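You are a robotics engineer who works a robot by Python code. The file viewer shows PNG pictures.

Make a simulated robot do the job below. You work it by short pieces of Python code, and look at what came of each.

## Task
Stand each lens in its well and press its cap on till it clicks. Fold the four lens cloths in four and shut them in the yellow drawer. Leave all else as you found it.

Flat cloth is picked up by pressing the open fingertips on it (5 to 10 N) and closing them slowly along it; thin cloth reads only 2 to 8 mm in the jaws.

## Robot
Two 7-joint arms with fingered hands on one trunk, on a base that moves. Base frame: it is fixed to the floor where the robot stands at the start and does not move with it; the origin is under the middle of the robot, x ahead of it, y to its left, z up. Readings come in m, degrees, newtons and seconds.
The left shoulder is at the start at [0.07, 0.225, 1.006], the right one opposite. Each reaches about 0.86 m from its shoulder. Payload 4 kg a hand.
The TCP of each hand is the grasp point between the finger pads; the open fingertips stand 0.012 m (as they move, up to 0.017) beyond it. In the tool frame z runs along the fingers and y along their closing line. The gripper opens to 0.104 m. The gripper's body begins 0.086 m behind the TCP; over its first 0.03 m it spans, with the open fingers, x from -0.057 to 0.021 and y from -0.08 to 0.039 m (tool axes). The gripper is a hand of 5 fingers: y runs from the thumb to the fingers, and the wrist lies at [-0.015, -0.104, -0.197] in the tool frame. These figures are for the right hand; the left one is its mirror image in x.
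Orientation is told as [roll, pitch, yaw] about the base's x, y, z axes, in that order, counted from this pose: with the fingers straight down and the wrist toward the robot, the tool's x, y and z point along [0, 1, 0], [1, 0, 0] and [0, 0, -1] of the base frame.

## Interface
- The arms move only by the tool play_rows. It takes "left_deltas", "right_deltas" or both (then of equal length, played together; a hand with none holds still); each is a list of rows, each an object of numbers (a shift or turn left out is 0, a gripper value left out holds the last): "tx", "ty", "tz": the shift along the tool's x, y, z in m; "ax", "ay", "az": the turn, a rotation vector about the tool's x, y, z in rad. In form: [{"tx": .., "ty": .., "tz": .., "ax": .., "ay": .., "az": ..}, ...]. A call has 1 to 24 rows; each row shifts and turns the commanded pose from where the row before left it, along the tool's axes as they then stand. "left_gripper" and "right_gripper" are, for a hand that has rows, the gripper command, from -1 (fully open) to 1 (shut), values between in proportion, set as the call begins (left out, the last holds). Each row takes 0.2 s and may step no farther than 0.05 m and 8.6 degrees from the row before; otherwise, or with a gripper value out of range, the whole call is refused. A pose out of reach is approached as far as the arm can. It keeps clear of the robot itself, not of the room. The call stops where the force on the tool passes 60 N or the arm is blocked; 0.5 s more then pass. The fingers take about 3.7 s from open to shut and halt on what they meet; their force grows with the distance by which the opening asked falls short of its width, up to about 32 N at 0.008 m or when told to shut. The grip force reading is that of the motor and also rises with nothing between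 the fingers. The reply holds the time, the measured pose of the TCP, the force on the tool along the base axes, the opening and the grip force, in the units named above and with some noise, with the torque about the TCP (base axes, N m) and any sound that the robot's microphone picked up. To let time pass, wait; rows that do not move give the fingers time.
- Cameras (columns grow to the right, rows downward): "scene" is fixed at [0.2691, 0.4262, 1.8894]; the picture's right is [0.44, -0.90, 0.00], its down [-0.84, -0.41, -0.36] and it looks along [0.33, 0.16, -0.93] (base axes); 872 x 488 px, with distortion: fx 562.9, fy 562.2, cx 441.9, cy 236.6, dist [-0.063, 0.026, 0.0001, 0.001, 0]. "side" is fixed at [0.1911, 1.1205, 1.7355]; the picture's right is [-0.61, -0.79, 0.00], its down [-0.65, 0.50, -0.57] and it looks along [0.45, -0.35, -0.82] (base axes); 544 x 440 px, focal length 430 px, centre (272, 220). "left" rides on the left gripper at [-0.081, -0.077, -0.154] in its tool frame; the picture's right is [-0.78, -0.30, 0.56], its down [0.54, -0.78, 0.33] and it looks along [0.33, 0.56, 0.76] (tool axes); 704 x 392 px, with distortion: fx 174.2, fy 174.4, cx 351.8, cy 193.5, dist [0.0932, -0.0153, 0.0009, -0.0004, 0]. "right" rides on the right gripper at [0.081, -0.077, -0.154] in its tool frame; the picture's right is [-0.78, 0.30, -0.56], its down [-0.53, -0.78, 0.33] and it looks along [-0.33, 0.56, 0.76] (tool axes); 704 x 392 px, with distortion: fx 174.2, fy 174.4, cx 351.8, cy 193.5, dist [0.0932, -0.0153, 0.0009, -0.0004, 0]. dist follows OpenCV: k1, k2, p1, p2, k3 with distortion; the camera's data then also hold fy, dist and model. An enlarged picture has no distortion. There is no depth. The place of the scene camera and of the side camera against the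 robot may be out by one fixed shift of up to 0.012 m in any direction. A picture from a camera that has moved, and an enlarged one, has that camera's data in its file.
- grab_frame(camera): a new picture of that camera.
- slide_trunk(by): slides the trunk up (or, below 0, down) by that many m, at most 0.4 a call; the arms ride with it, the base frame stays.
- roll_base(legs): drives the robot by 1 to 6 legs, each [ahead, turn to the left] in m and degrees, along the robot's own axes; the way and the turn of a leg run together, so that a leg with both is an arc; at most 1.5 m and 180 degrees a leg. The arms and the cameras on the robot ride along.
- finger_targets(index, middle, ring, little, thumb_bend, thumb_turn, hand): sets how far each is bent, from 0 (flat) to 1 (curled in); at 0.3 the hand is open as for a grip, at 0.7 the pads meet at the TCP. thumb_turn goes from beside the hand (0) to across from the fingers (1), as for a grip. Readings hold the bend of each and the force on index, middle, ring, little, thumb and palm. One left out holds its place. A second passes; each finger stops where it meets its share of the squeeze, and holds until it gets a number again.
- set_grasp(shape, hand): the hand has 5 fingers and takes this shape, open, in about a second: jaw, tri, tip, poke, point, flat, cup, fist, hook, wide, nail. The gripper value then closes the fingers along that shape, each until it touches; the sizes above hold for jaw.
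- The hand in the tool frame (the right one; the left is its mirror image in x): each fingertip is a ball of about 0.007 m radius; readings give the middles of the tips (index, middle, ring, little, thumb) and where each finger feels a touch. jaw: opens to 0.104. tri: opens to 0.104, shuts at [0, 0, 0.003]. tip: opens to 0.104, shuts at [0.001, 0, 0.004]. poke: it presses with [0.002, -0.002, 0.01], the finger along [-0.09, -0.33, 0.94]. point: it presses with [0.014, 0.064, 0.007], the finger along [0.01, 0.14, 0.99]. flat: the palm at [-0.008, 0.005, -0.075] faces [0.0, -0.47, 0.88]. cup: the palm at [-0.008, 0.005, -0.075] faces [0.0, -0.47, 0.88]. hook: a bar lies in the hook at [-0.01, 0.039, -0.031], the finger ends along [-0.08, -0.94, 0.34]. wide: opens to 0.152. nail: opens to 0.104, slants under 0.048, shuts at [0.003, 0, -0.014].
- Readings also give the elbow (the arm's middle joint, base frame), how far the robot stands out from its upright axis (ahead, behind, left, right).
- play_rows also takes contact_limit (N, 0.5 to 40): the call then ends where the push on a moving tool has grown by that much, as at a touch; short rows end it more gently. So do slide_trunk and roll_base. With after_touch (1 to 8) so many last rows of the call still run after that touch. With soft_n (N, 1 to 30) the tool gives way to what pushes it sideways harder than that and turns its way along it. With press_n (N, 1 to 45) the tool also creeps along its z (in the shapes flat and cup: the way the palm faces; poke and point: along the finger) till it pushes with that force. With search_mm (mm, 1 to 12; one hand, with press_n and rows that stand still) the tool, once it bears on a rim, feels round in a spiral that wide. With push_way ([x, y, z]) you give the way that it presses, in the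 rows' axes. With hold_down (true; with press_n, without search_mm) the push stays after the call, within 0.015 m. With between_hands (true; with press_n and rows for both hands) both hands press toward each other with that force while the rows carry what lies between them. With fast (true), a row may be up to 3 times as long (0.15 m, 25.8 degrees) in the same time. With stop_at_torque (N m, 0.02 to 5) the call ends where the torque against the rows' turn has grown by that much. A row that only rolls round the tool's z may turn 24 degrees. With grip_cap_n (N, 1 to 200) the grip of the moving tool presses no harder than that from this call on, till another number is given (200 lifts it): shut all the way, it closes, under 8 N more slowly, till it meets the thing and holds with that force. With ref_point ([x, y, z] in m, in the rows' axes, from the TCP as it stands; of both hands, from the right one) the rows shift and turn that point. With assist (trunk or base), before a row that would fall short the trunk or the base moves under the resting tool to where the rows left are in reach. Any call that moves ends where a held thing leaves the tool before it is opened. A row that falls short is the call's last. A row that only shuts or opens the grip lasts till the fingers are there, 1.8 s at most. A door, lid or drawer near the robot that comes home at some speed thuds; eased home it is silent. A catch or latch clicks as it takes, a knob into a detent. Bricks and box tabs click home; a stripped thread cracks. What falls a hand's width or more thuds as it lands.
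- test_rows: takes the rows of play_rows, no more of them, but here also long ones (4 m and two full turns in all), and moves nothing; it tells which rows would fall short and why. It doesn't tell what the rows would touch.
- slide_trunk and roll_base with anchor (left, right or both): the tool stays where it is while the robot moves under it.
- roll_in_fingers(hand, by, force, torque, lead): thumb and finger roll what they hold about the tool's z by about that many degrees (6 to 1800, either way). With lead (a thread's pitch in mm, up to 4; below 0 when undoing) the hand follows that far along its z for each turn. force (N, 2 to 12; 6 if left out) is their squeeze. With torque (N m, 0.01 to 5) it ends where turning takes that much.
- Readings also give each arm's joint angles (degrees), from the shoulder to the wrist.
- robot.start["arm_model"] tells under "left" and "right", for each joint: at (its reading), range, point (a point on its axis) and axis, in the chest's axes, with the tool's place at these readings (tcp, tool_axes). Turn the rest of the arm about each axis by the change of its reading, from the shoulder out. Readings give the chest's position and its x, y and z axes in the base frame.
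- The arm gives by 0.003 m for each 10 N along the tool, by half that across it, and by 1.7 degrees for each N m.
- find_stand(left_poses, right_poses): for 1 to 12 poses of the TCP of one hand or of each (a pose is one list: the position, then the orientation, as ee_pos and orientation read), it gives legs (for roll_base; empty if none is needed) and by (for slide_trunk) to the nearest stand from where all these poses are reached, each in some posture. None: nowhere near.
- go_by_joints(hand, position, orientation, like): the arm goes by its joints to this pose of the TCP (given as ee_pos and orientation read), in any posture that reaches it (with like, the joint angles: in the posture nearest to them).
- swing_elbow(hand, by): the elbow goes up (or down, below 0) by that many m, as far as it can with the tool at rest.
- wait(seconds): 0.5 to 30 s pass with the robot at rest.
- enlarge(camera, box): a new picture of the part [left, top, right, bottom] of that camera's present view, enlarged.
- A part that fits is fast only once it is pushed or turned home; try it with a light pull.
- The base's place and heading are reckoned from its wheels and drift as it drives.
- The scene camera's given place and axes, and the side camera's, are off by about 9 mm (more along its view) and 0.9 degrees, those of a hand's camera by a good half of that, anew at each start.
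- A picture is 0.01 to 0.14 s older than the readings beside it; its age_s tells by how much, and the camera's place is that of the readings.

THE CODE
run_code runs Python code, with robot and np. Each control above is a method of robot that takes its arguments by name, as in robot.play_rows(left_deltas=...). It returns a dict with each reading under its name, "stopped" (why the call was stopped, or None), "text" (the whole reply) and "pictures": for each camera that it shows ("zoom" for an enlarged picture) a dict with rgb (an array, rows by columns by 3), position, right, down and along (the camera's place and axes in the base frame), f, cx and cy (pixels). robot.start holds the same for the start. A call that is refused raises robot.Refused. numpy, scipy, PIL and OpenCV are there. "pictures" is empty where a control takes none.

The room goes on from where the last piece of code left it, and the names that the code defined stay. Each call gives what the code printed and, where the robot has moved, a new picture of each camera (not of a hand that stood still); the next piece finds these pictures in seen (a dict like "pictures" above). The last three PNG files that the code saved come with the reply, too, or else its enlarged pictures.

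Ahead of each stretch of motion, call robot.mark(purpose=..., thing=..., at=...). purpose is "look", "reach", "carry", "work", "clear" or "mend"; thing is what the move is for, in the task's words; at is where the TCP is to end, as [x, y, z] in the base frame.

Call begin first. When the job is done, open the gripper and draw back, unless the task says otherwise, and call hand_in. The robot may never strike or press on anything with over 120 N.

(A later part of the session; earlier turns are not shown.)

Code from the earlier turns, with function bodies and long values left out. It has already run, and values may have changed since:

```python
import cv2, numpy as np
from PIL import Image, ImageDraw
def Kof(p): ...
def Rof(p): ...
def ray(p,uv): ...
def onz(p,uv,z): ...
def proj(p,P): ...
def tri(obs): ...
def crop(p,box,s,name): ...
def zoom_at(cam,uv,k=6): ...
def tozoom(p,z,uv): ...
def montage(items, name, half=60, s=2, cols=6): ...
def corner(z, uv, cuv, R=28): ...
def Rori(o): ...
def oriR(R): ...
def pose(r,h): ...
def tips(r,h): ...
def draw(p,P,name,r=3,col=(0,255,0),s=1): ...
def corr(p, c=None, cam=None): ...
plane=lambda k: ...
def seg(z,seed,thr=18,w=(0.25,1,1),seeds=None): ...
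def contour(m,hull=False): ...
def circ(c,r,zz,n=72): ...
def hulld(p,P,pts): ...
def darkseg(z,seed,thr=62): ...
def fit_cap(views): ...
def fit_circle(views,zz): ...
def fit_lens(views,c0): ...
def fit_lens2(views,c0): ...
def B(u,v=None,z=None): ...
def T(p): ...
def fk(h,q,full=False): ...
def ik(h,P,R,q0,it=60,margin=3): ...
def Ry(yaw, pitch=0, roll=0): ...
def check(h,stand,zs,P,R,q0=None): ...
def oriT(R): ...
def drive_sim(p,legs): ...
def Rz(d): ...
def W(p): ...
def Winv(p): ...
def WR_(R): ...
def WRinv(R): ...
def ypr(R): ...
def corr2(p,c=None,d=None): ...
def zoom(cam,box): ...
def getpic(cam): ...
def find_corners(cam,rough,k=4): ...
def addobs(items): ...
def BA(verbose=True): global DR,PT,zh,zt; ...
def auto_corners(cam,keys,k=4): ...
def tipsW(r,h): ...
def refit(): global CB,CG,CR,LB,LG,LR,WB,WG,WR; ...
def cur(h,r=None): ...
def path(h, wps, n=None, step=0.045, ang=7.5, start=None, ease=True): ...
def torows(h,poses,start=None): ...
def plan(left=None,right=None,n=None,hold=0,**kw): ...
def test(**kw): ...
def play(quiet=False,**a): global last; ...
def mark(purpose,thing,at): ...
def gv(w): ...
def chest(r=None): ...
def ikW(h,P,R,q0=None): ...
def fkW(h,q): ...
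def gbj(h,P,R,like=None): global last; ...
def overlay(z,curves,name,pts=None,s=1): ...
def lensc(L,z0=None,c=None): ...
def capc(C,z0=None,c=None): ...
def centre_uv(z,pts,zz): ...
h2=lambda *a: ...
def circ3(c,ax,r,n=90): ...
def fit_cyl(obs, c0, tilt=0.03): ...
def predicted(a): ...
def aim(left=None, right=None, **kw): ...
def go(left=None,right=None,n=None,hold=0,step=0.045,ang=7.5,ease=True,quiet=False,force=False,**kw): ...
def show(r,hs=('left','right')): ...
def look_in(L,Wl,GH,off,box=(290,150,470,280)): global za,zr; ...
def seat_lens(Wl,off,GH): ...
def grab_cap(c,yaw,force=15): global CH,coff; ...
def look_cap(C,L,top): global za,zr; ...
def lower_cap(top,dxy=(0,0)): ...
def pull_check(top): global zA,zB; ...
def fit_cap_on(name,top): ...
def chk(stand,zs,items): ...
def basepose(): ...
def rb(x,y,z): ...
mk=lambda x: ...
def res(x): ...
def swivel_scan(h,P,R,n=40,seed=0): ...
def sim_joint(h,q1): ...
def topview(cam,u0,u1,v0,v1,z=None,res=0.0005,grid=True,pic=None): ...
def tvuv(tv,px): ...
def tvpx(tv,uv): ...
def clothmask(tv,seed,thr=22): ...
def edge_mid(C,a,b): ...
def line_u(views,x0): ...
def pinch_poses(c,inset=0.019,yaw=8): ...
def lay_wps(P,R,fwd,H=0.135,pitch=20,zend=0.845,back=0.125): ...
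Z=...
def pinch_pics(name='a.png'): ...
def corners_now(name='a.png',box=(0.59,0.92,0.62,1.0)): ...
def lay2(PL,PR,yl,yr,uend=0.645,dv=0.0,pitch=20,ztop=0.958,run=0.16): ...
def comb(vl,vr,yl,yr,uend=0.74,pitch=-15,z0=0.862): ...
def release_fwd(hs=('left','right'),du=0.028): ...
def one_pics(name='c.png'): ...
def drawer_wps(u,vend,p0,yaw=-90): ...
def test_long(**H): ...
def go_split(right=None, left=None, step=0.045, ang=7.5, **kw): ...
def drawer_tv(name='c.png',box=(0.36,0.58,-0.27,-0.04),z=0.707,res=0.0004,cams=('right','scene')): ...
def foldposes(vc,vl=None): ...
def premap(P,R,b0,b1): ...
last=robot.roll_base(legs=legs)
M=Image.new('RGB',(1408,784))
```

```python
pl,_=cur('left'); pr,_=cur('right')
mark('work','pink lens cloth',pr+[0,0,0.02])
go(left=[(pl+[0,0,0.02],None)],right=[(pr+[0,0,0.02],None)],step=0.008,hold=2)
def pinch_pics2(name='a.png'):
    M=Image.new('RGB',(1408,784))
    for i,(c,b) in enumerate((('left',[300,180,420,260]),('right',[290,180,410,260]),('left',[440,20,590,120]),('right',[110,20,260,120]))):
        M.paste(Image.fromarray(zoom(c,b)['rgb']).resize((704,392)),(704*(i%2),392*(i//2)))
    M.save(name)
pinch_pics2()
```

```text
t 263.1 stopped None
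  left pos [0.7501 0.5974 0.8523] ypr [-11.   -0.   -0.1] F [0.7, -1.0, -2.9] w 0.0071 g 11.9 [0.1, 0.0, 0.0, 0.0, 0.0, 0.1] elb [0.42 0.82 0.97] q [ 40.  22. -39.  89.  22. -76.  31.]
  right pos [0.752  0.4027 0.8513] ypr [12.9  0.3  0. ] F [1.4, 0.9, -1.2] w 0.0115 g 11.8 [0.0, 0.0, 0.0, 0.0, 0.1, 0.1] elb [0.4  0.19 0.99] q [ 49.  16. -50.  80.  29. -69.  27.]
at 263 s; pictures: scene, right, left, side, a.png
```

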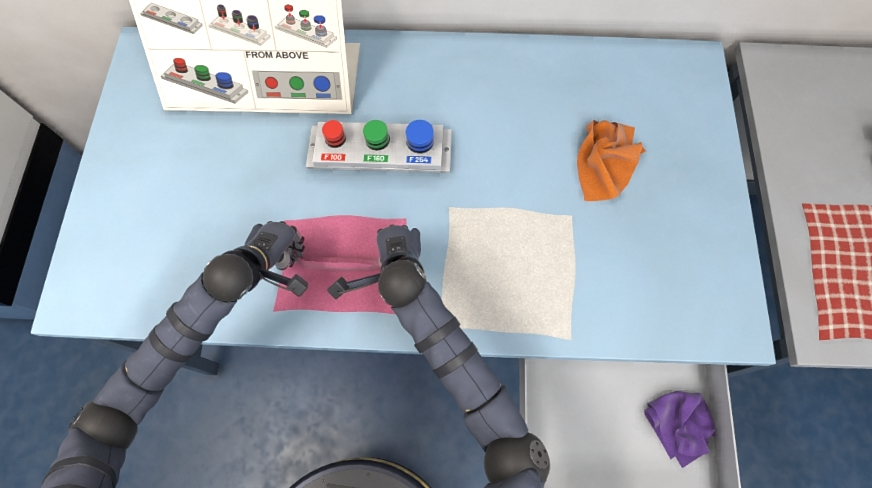

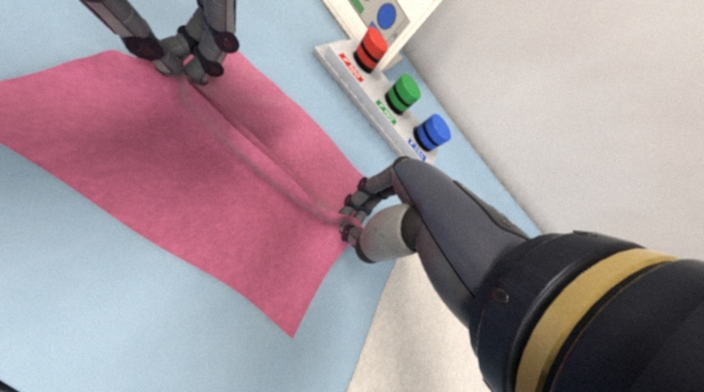

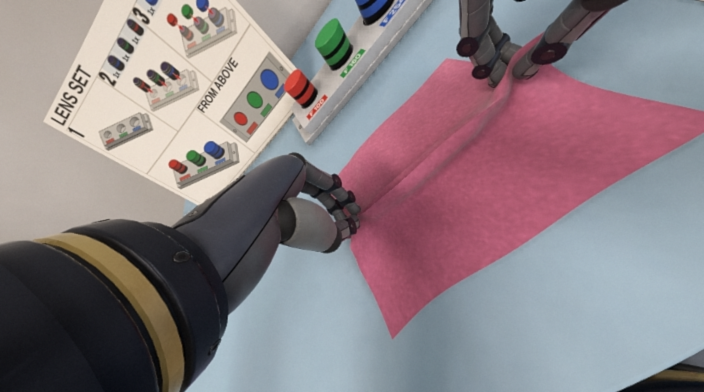

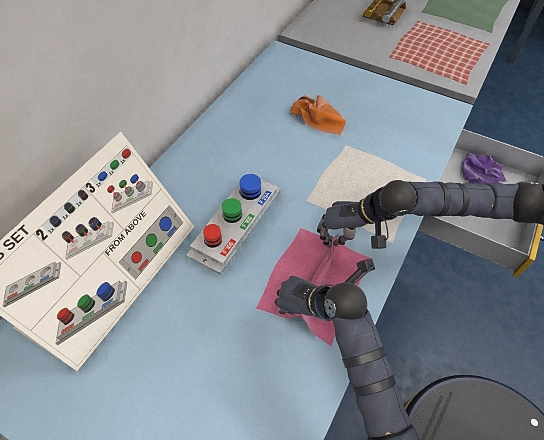

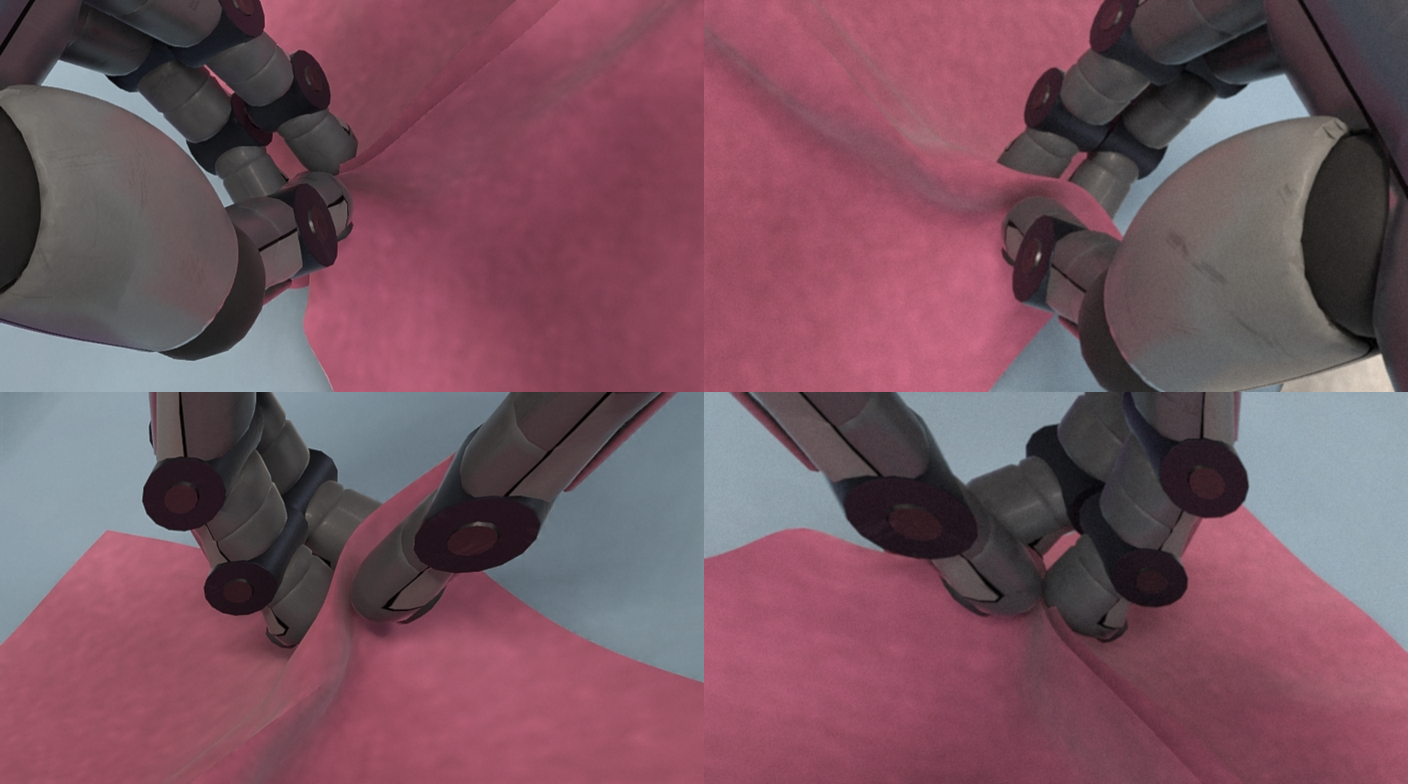

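```python
mark('work','pink lens cloth',(0.535,0.40,0.95))
yl,yr=-11,13
go(left=[((0.745,0.599,0.92),Ry(yl)),((0.70,0.600,0.962),Ry(yl)),((0.54,0.600,0.955),Ry(yl))],
   right=[((0.745,0.401,0.92),Ry(yr)),((0.70,0.400,0.962),Ry(yr)),((0.54,0.400,0.955),Ry(yr))],step=0.025,hold=2)
pinch_pics2()
Image.fromarray(zoom('side',[300,240,460,370])['rgb']).save('b.png')
```

```text
t 266.5 stopped None
  left pos [0.5393 0.6004 0.9554] ypr [-10.9   0.1   0.2] F [1.0, -2.7, -1.8] w 0.0071 g 12.2 [0.1, 0.1, 0.1, 0.0, 0.0, 0.0] elb [0.38 0.86 0.95] q [  32.   28.  -38.  139.   23. -113.   48.]
  right pos [0.5393 0.4002 0.955 ] ypr [12.9 -0.   0.1] F [0.3, 2.6, 0.7] w 0.0112 g 11.0 [0.0, 0.1, 0.0, 0.1, 0.1, 0.1] elb [0.35 0.12 0.98] q [  41.   29.  -47.  133.   31. -103.   47.]
at 268 s; pictures: scene, right, left, side, a.png, b.png
```

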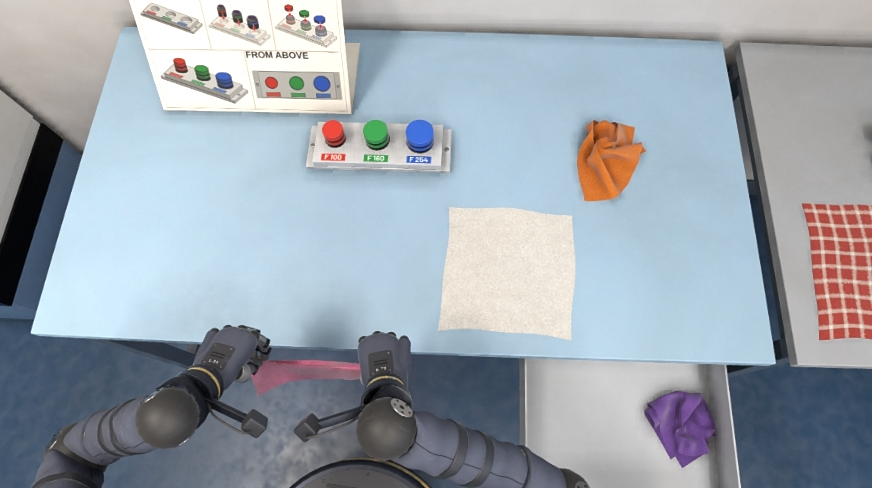

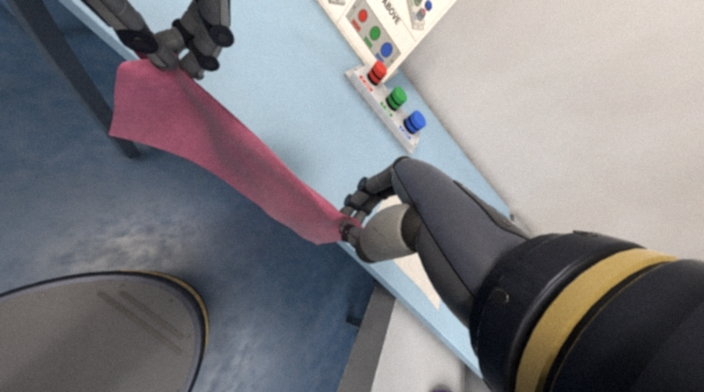

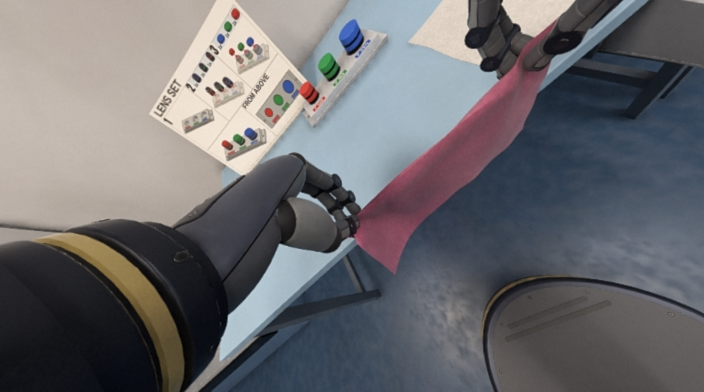

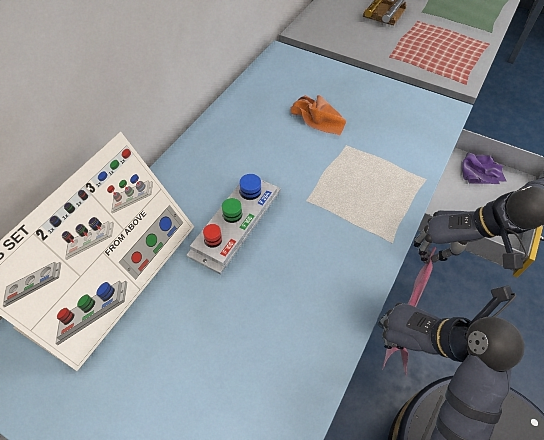

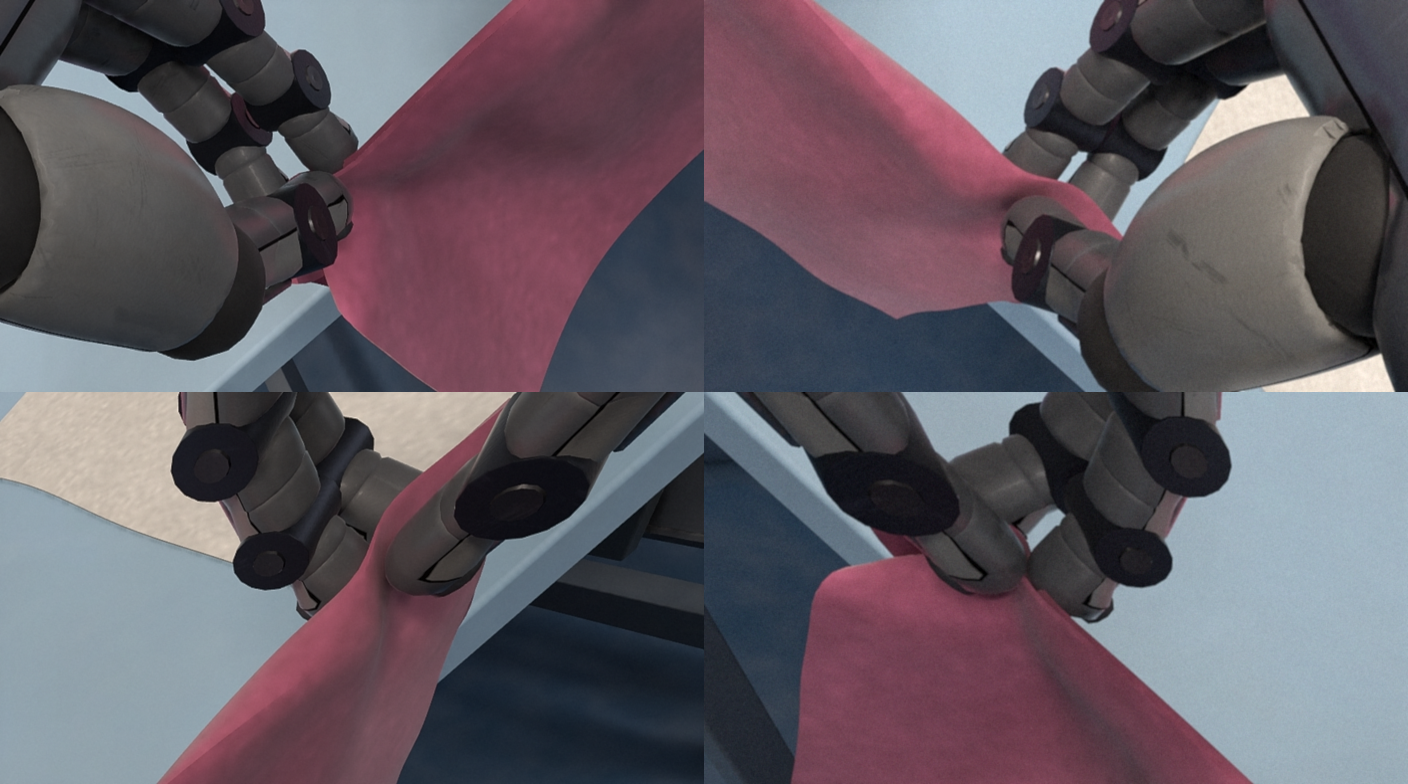

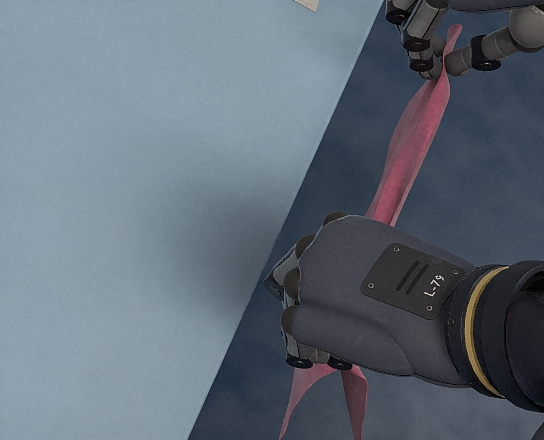

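```python
cl,cr=comb(0.600,0.400,yl,yr,uend=0.745)
cl=[((0.545,0.600,0.89),Ry(yl,-3))]+cl; cr=[((0.545,0.400,0.89),Ry(yr,-3))]+cr
test(left=cl,right=cr,step=0.022)
mark('work','pink lens cloth',cr[-1][0])
go(left=cl,right=cr,step=0.022)
corners_now('a.png',(0.57,0.80,0.33,0.68))
```

```text
{'left_deltas': 14, 'right_deltas': 14} every row is in reach
left fingertips at the last pose, as now bent (base frame): [[0.46, 0.827, 0.837], [0.453, 0.845, 0.84], [0.458, 0.861, 0.906], [0.456, 0.873, 0.912], [0.447, 0.831, 0.842]]
right fingertips at the last pose, as now bent (base frame): [[0.528, 0.661, 0.838], [0.538, 0.647, 0.839], [0.552, 0.636, 0.907], [0.558, 0.627, 0.912], [0.522, 0.648, 0.844]]
t 271.0 stopped None
  left pos [0.7451 0.5996 0.8431] ypr [-11.2 -15.   -0.2] F [0.7, -2.3, -3.0] w 0.0071 g 12.4 [0.0, 0.0, 0.0, 0.0, 0.0, 0.1] elb [0.45 0.8  0.99] q [ 47.  17. -39.  76.  30. -86.  25.]
  right pos [0.7445 0.4003 0.8426] ypr [ 13.2 -14.9   0.1] F [0.5, -0.4, 0.5] w 0.0112 g 12.1 [0.1, 0.1, 0.0, 0.0, 0.0, 0.0] elb [0.43 0.22 1.02] q [ 56.  10. -50.  65.  37. -80.  20.]
at 271 s; pictures: scene, right, left, side, a.png
```

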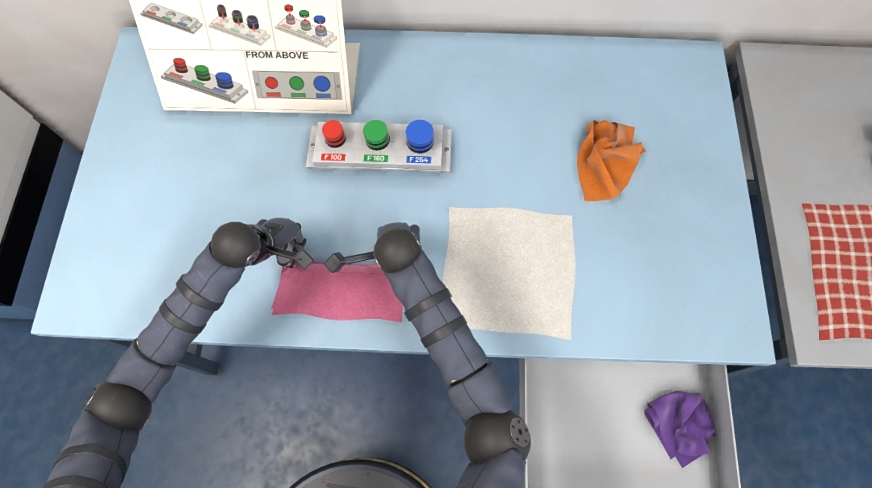

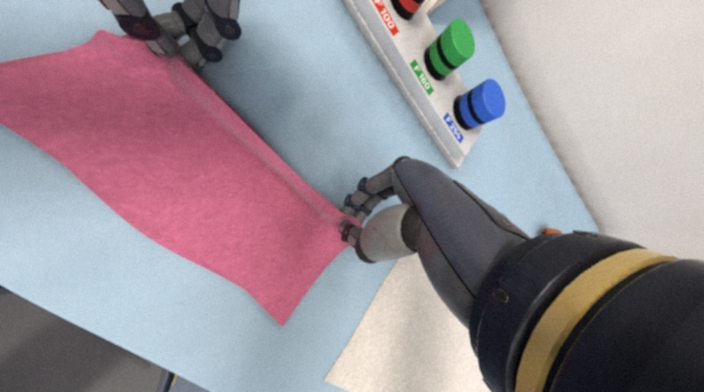

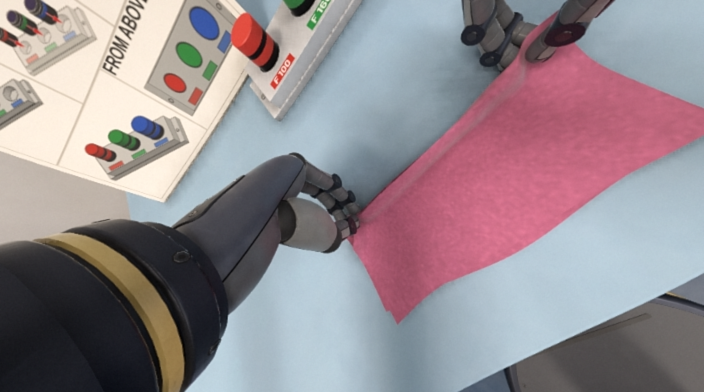

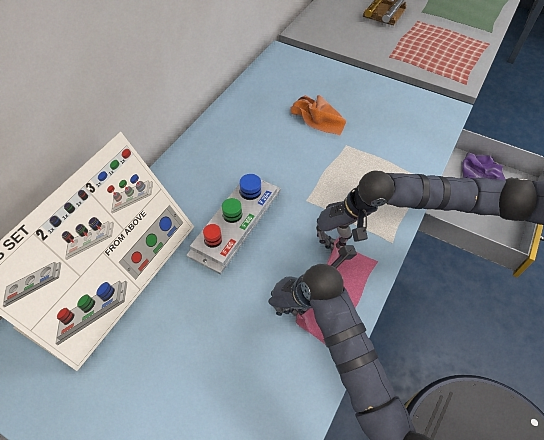

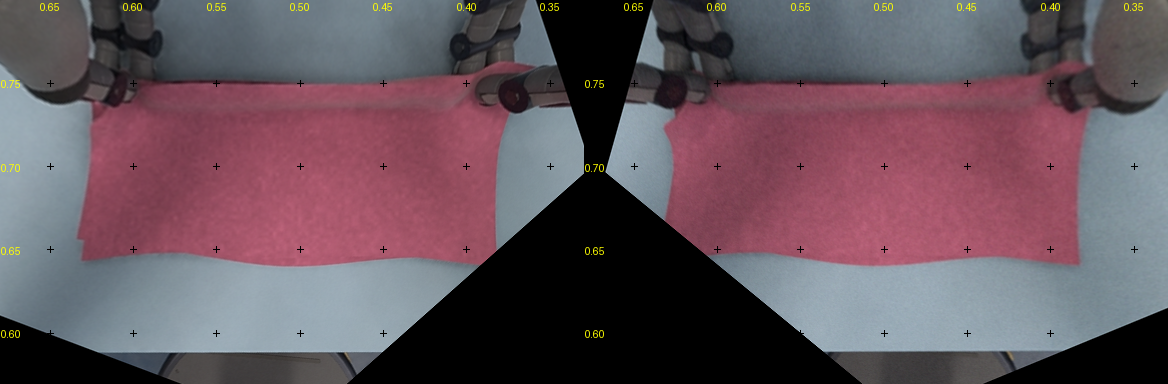

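```python
mark('clear','pink lens cloth',cur('right')[0]+[0.04,0,0.02])
release_fwd()
show(last)
corners_now('a.png',(0.57,0.82,0.33,0.68)); pinch_pics2('b.png')
```

```text
t 273.8 stopped None
  left pos [0.7859 0.5992 0.8635] ypr [-11.2 -14.9  -0.2] F [-0.5, -0.7, -2.6] w 0.022 g 0.1 [0.0, 0.0, 0.0, 0.0, 0.0, 0.1] elb [0.48 0.77 1.02] q [ 54.  14. -38.  65.  31. -84.  20.]
  right pos [0.7843 0.4005 0.8625] ypr [ 13.3 -14.8   0.1] F [1.5, -0.8, 0.7] w 0.0217 g 0.1 [0.0, 0.0, 0.0, 0.0, 0.1, 0.0] elb [0.46 0.24 1.05] q [ 62.   5. -48.  51.  39. -76.  14.]
at 274 s; pictures: scene, right, left, side, a.png, b.png
```

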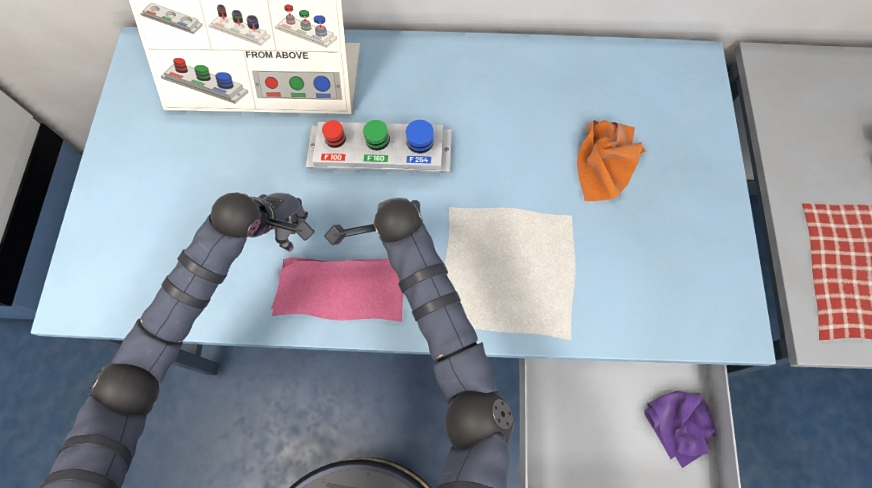

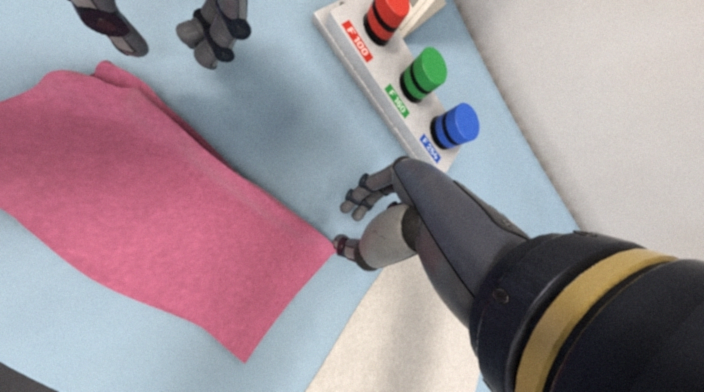

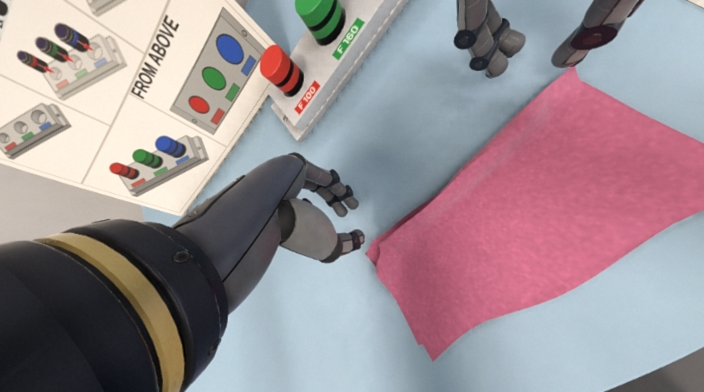

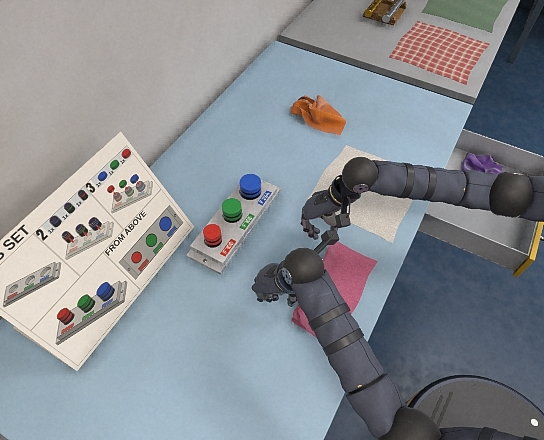

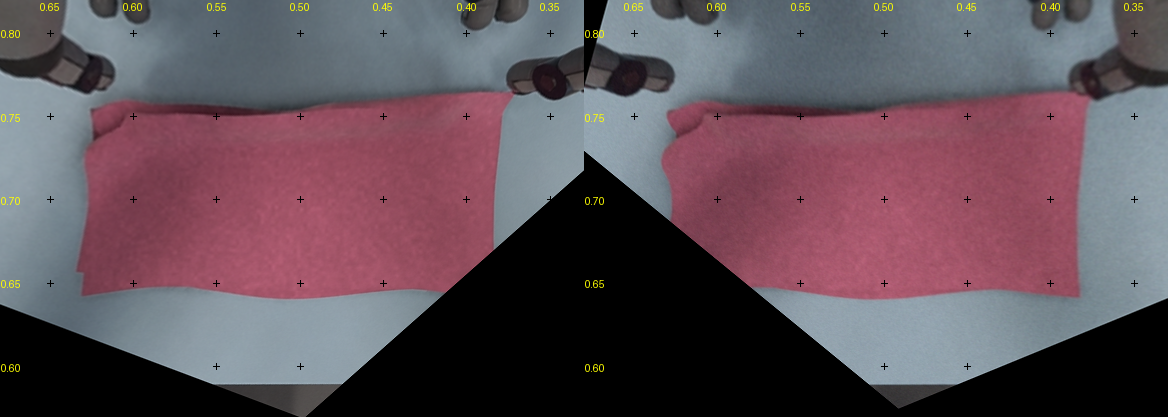

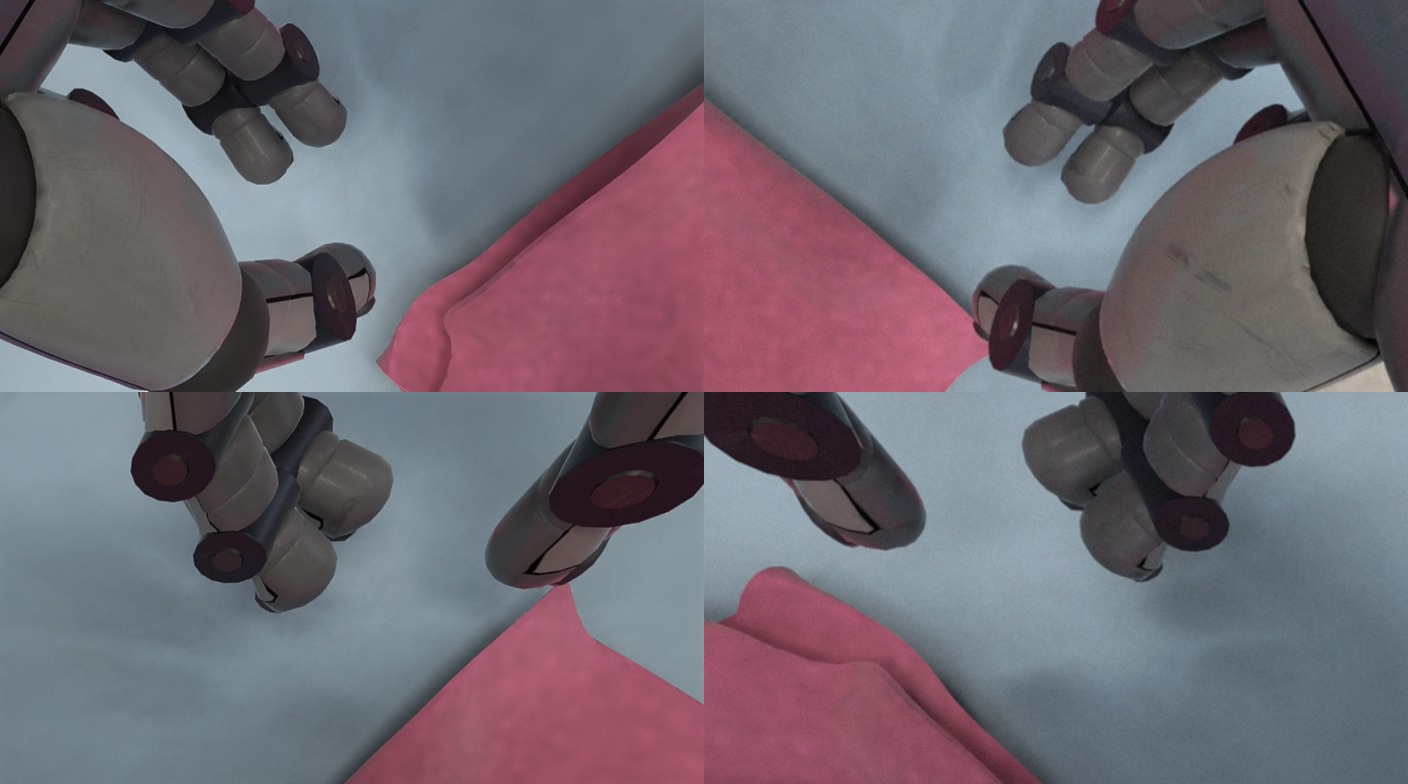

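```python
PC=np.array([0.700,0.5055,0.839])
wr=[((0.745,0.46,0.885),Ry(55,-5)),(PC+[0,0,0.022],Ry(90,0.3)),(PC,None)]
wl=[((0.76,0.68,0.90),Ry(-15,-5)),((0.72,0.76,0.92),Ry(-20,0))]
test(left=wl,right=wr)
print(ikW('right',PC,Ry(90)))
```

```text
{'left_deltas': 12, 'right_deltas': 12} every row is in reach
left fingertips at the last pose, as now bent (base frame): [[0.383, 0.965, 0.916], [0.382, 0.982, 0.916], [0.357, 0.997, 0.976], [0.356, 1.008, 0.982], [0.346, 0.971, 0.917]]
right fingertips at the last pose, as now bent (base frame): [[0.43, 0.743, 0.835], [0.446, 0.749, 0.834], [0.47, 0.732, 0.893], [0.48, 0.735, 0.9], [0.451, 0.712, 0.835]]
(array([ 60.8347,   6.9267, -60.8565,  54.6175,  83.8111, -71.1125, -60.1592]), np.float64(3.3887102699122705e-16), np.float64(2.9658690244070364e-14), array([0.4514, 0.237 , 1.0406]))
at 274 s; pictures: scene, side
```

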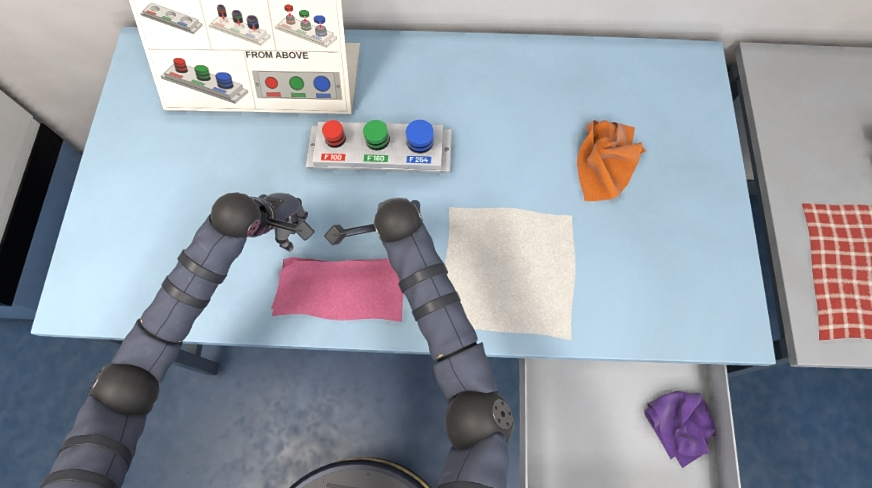

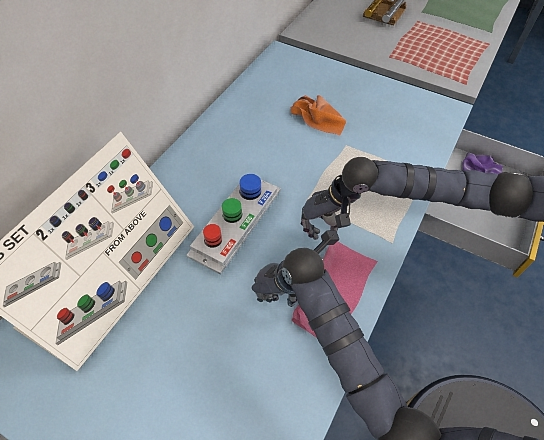

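```python
mark('reach','pink lens cloth',PC)
go(left=wl,right=wr,right_gripper=gv(0.056),left_gripper=gv(0.05))
mark('work','pink lens cloth',PC)
play(right_deltas=Z*6,press_n=8.5)
play(right_deltas=Z*2,right_gripper=gv(0.028),grip_cap_n=6,press_n=8)
one_pics('a.png'); corners_now('b.png',(0.57,0.82,0.33,0.68))
```

```text
t 276.6 stopped None
  left pos [0.7199 0.7602 0.9202] ypr [-20.   -0.4   0.2] F [0.3, -1.1, -2.6] w 0.048 g 0.2 [0.1, 0.1, 0.0, 0.0, 0.1, 0.0] elb [0.37 0.94 1.  ] q [ 35.  44. -23. 100.  48. -78.  10.]
  right pos [0.6999 0.5048 0.8389] ypr [89.8 -0.   0. ] F [1.0, -0.5, -0.3] w 0.0555 g 0.0 [0.0, 0.1, 0.0, 0.0, 0.0, 0.1] elb [0.44 0.25 1.02] q [ 56.   4. -49.  55.  72. -77. -61.]
t 278.2 stopped None
  right pos [0.7004 0.5059 0.8327] ypr [89.7 -0.  -0.2] F [0.4, -0.4, 8.2] w 0.0564 g 0.1 [0.0, 0.0, 0.0, 0.0, 0.0, 0.0] elb [0.44 0.26 1.02] q [ 56.   3. -49.  54.  72. -76. -62.]
t 279.9 stopped None
  right pos [0.6998 0.5071 0.8326] ypr [89.7  0.3 -0.1] F [-1.0, 1.9, 7.0] w 0.0223 g 1.6 [0.0, 0.0, 0.0, 0.0, 0.0, 0.0] elb [0.44 0.26 1.02] q [ 56.   3. -49.  54.  72. -76. -62.]
at 280 s; pictures: scene, right, left, side, a.png, b.png
```

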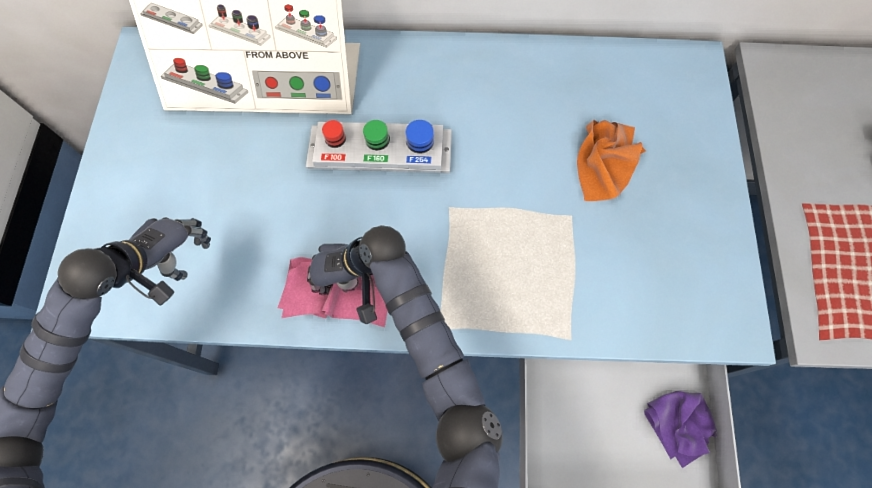

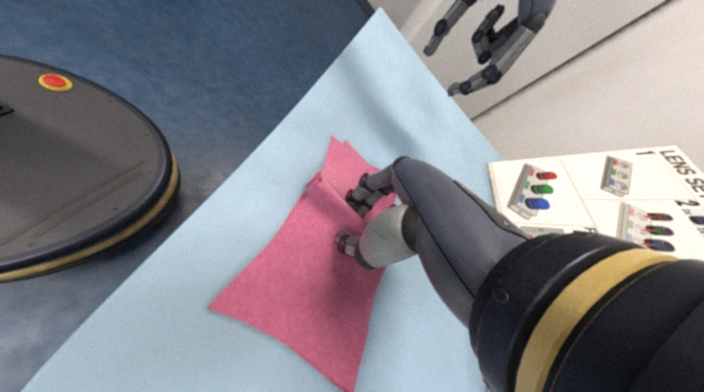

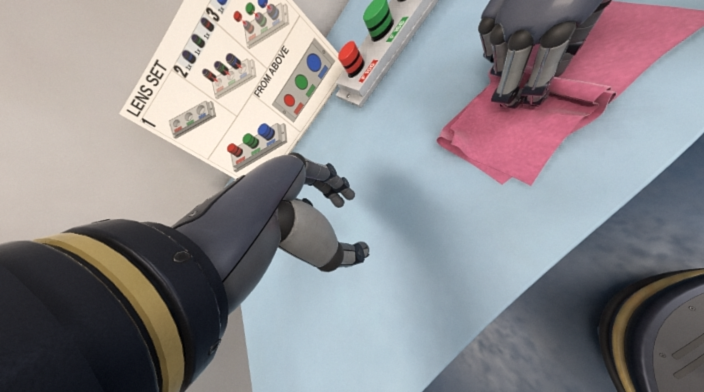

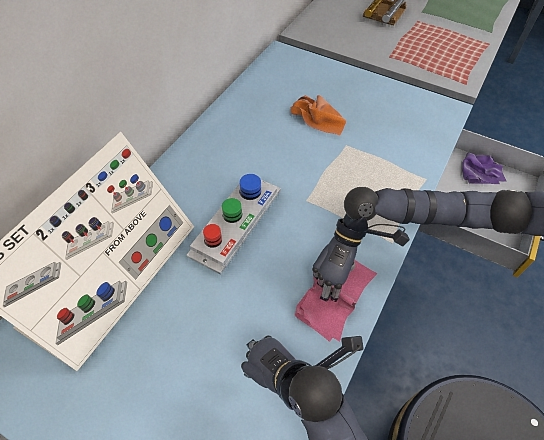

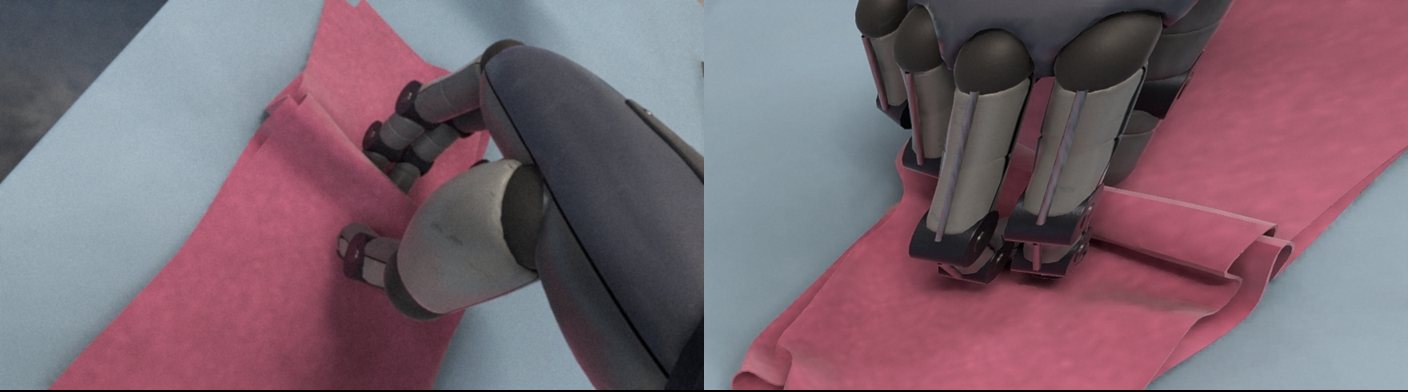

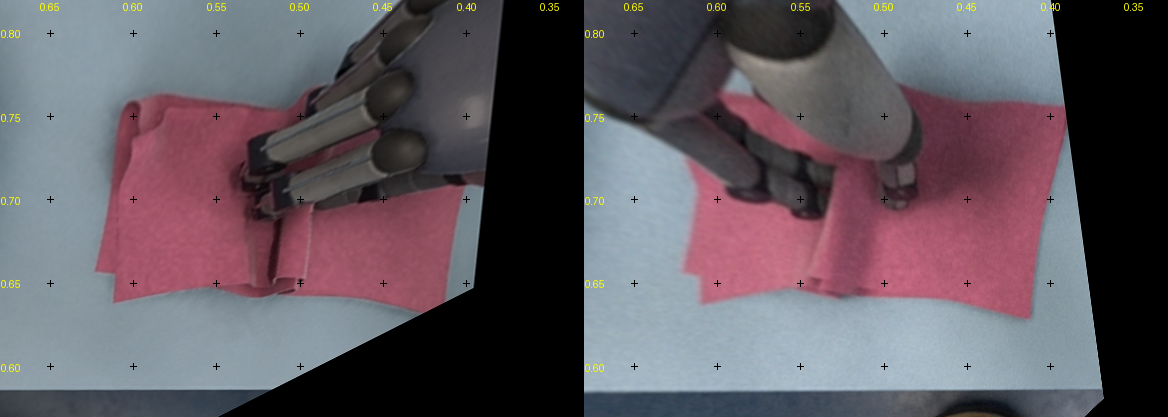

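```python
play(right_deltas=Z*3,right_gripper=1,grip_cap_n=16,press_n=8)
one_pics('c.png')
p,_=cur('right')
mark('work','pink lens cloth',(p[0],p[1],0.965))
go(right=[(p+[0,0,0.03],None),((p[0],p[1],0.965),None)],step=0.018,hold=2)
one_pics('a.png')
Image.fromarray(zoom('side',[270,200,420,350])['rgb']).save('b.png')
```

```text
t 281.4 stopped None
  right pos [0.7002 0.5068 0.8322] ypr [89.7  0.3 -0.2] F [1.2, 1.9, 9.2] w 0.0096 g 15.7 [0.1, 0.0, 0.0, 0.1, 0.0, 0.0] elb [0.44 0.26 1.02] q [ 56.   3. -49.  54.  72. -76. -62.]
t 283.8 stopped None
  right pos [0.7003 0.5065 0.9648] ypr [89.7  0.2  0.2] F [0.2, 0.6, 0.3] w 0.0059 g 16.4 [0.0, 0.0, 0.0, 0.1, 0.0, 0.0] elb [0.46 0.25 1.06] q [ 65.   4. -45.  63.  75. -88. -50.]
at 284 s; pictures: scene, right, side, c.png, a.png, b.png
```

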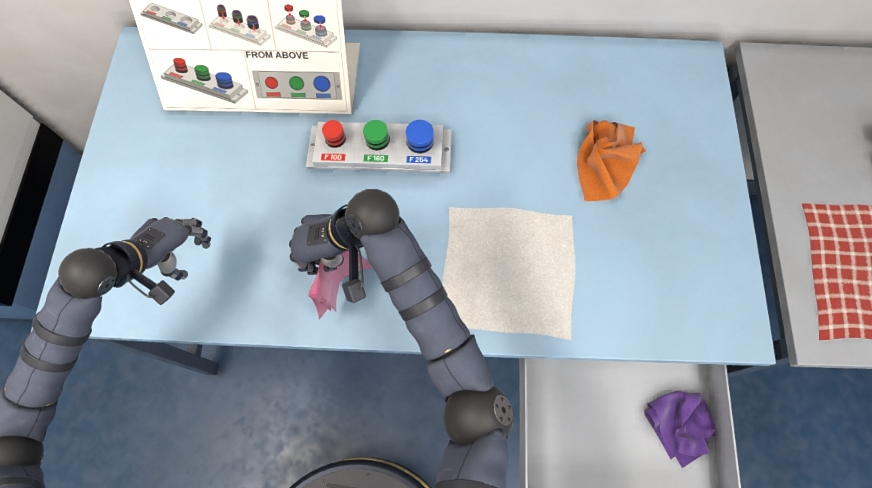

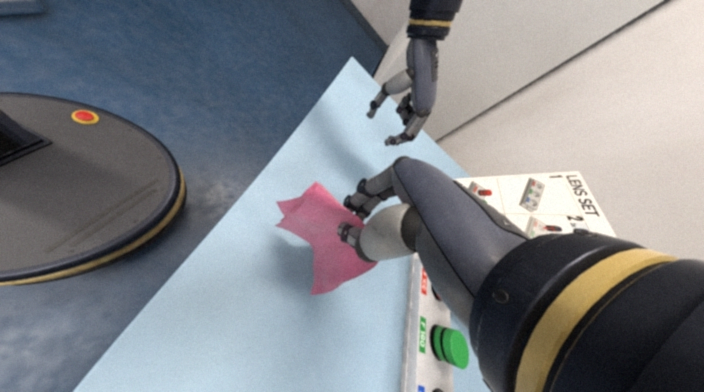

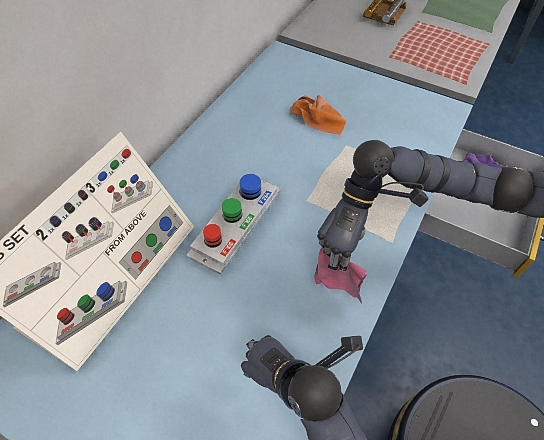

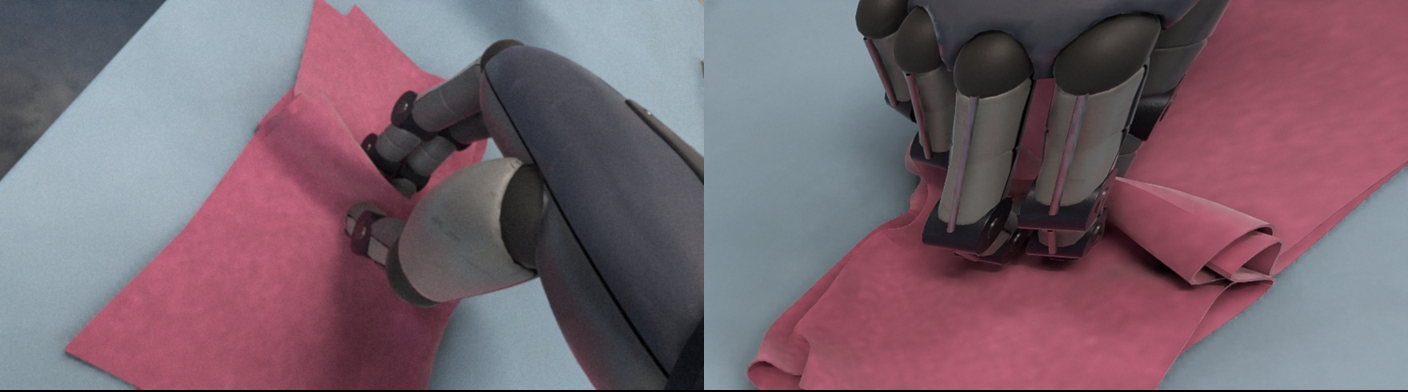

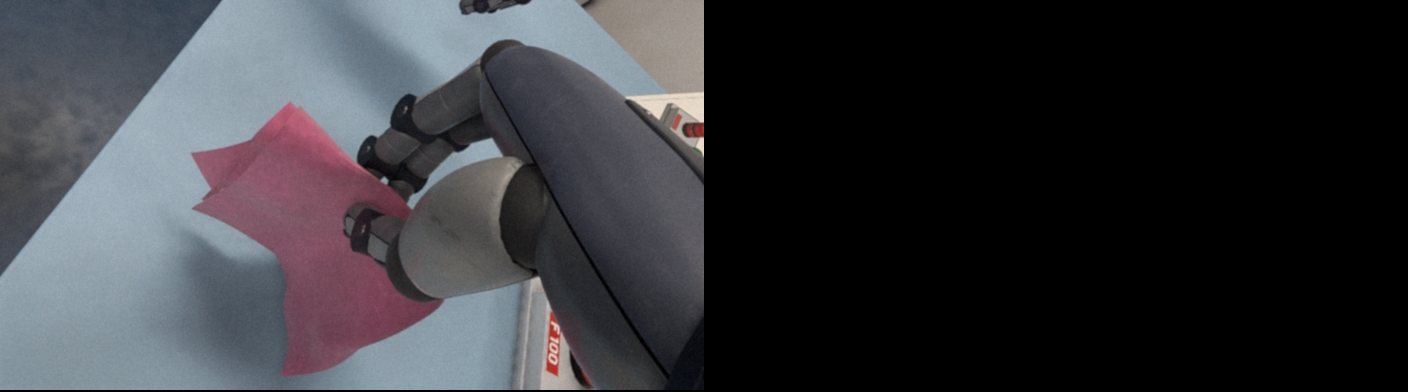

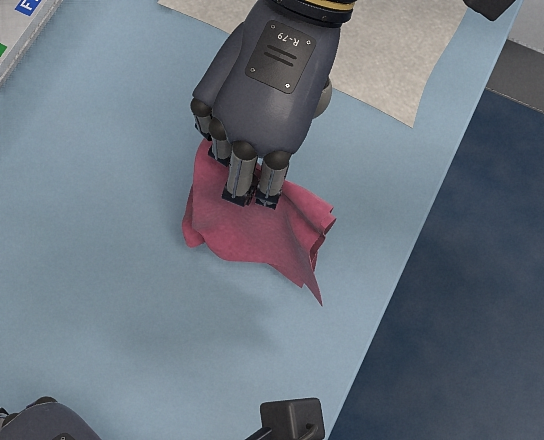

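```python
M=Image.new('RGB',(1408,784))
M.paste(Image.fromarray(zoom('left',[440,0,680,135])['rgb']).resize((704,392)),(0,0))
M.paste(Image.fromarray(zoom('scene',[260,235,420,325])['rgb']).resize((704,392)),(704,0))
M.paste(Image.fromarray(zoom('right',[220,170,440,300])['rgb']).resize((704,392)),(0,392))
M.paste(Image.fromarray(zoom('side',[295,235,386,310])['rgb']).resize((485,392)),(704,392))
M.save('a.png')
```

```text
at 284 s; pictures: a.png
```

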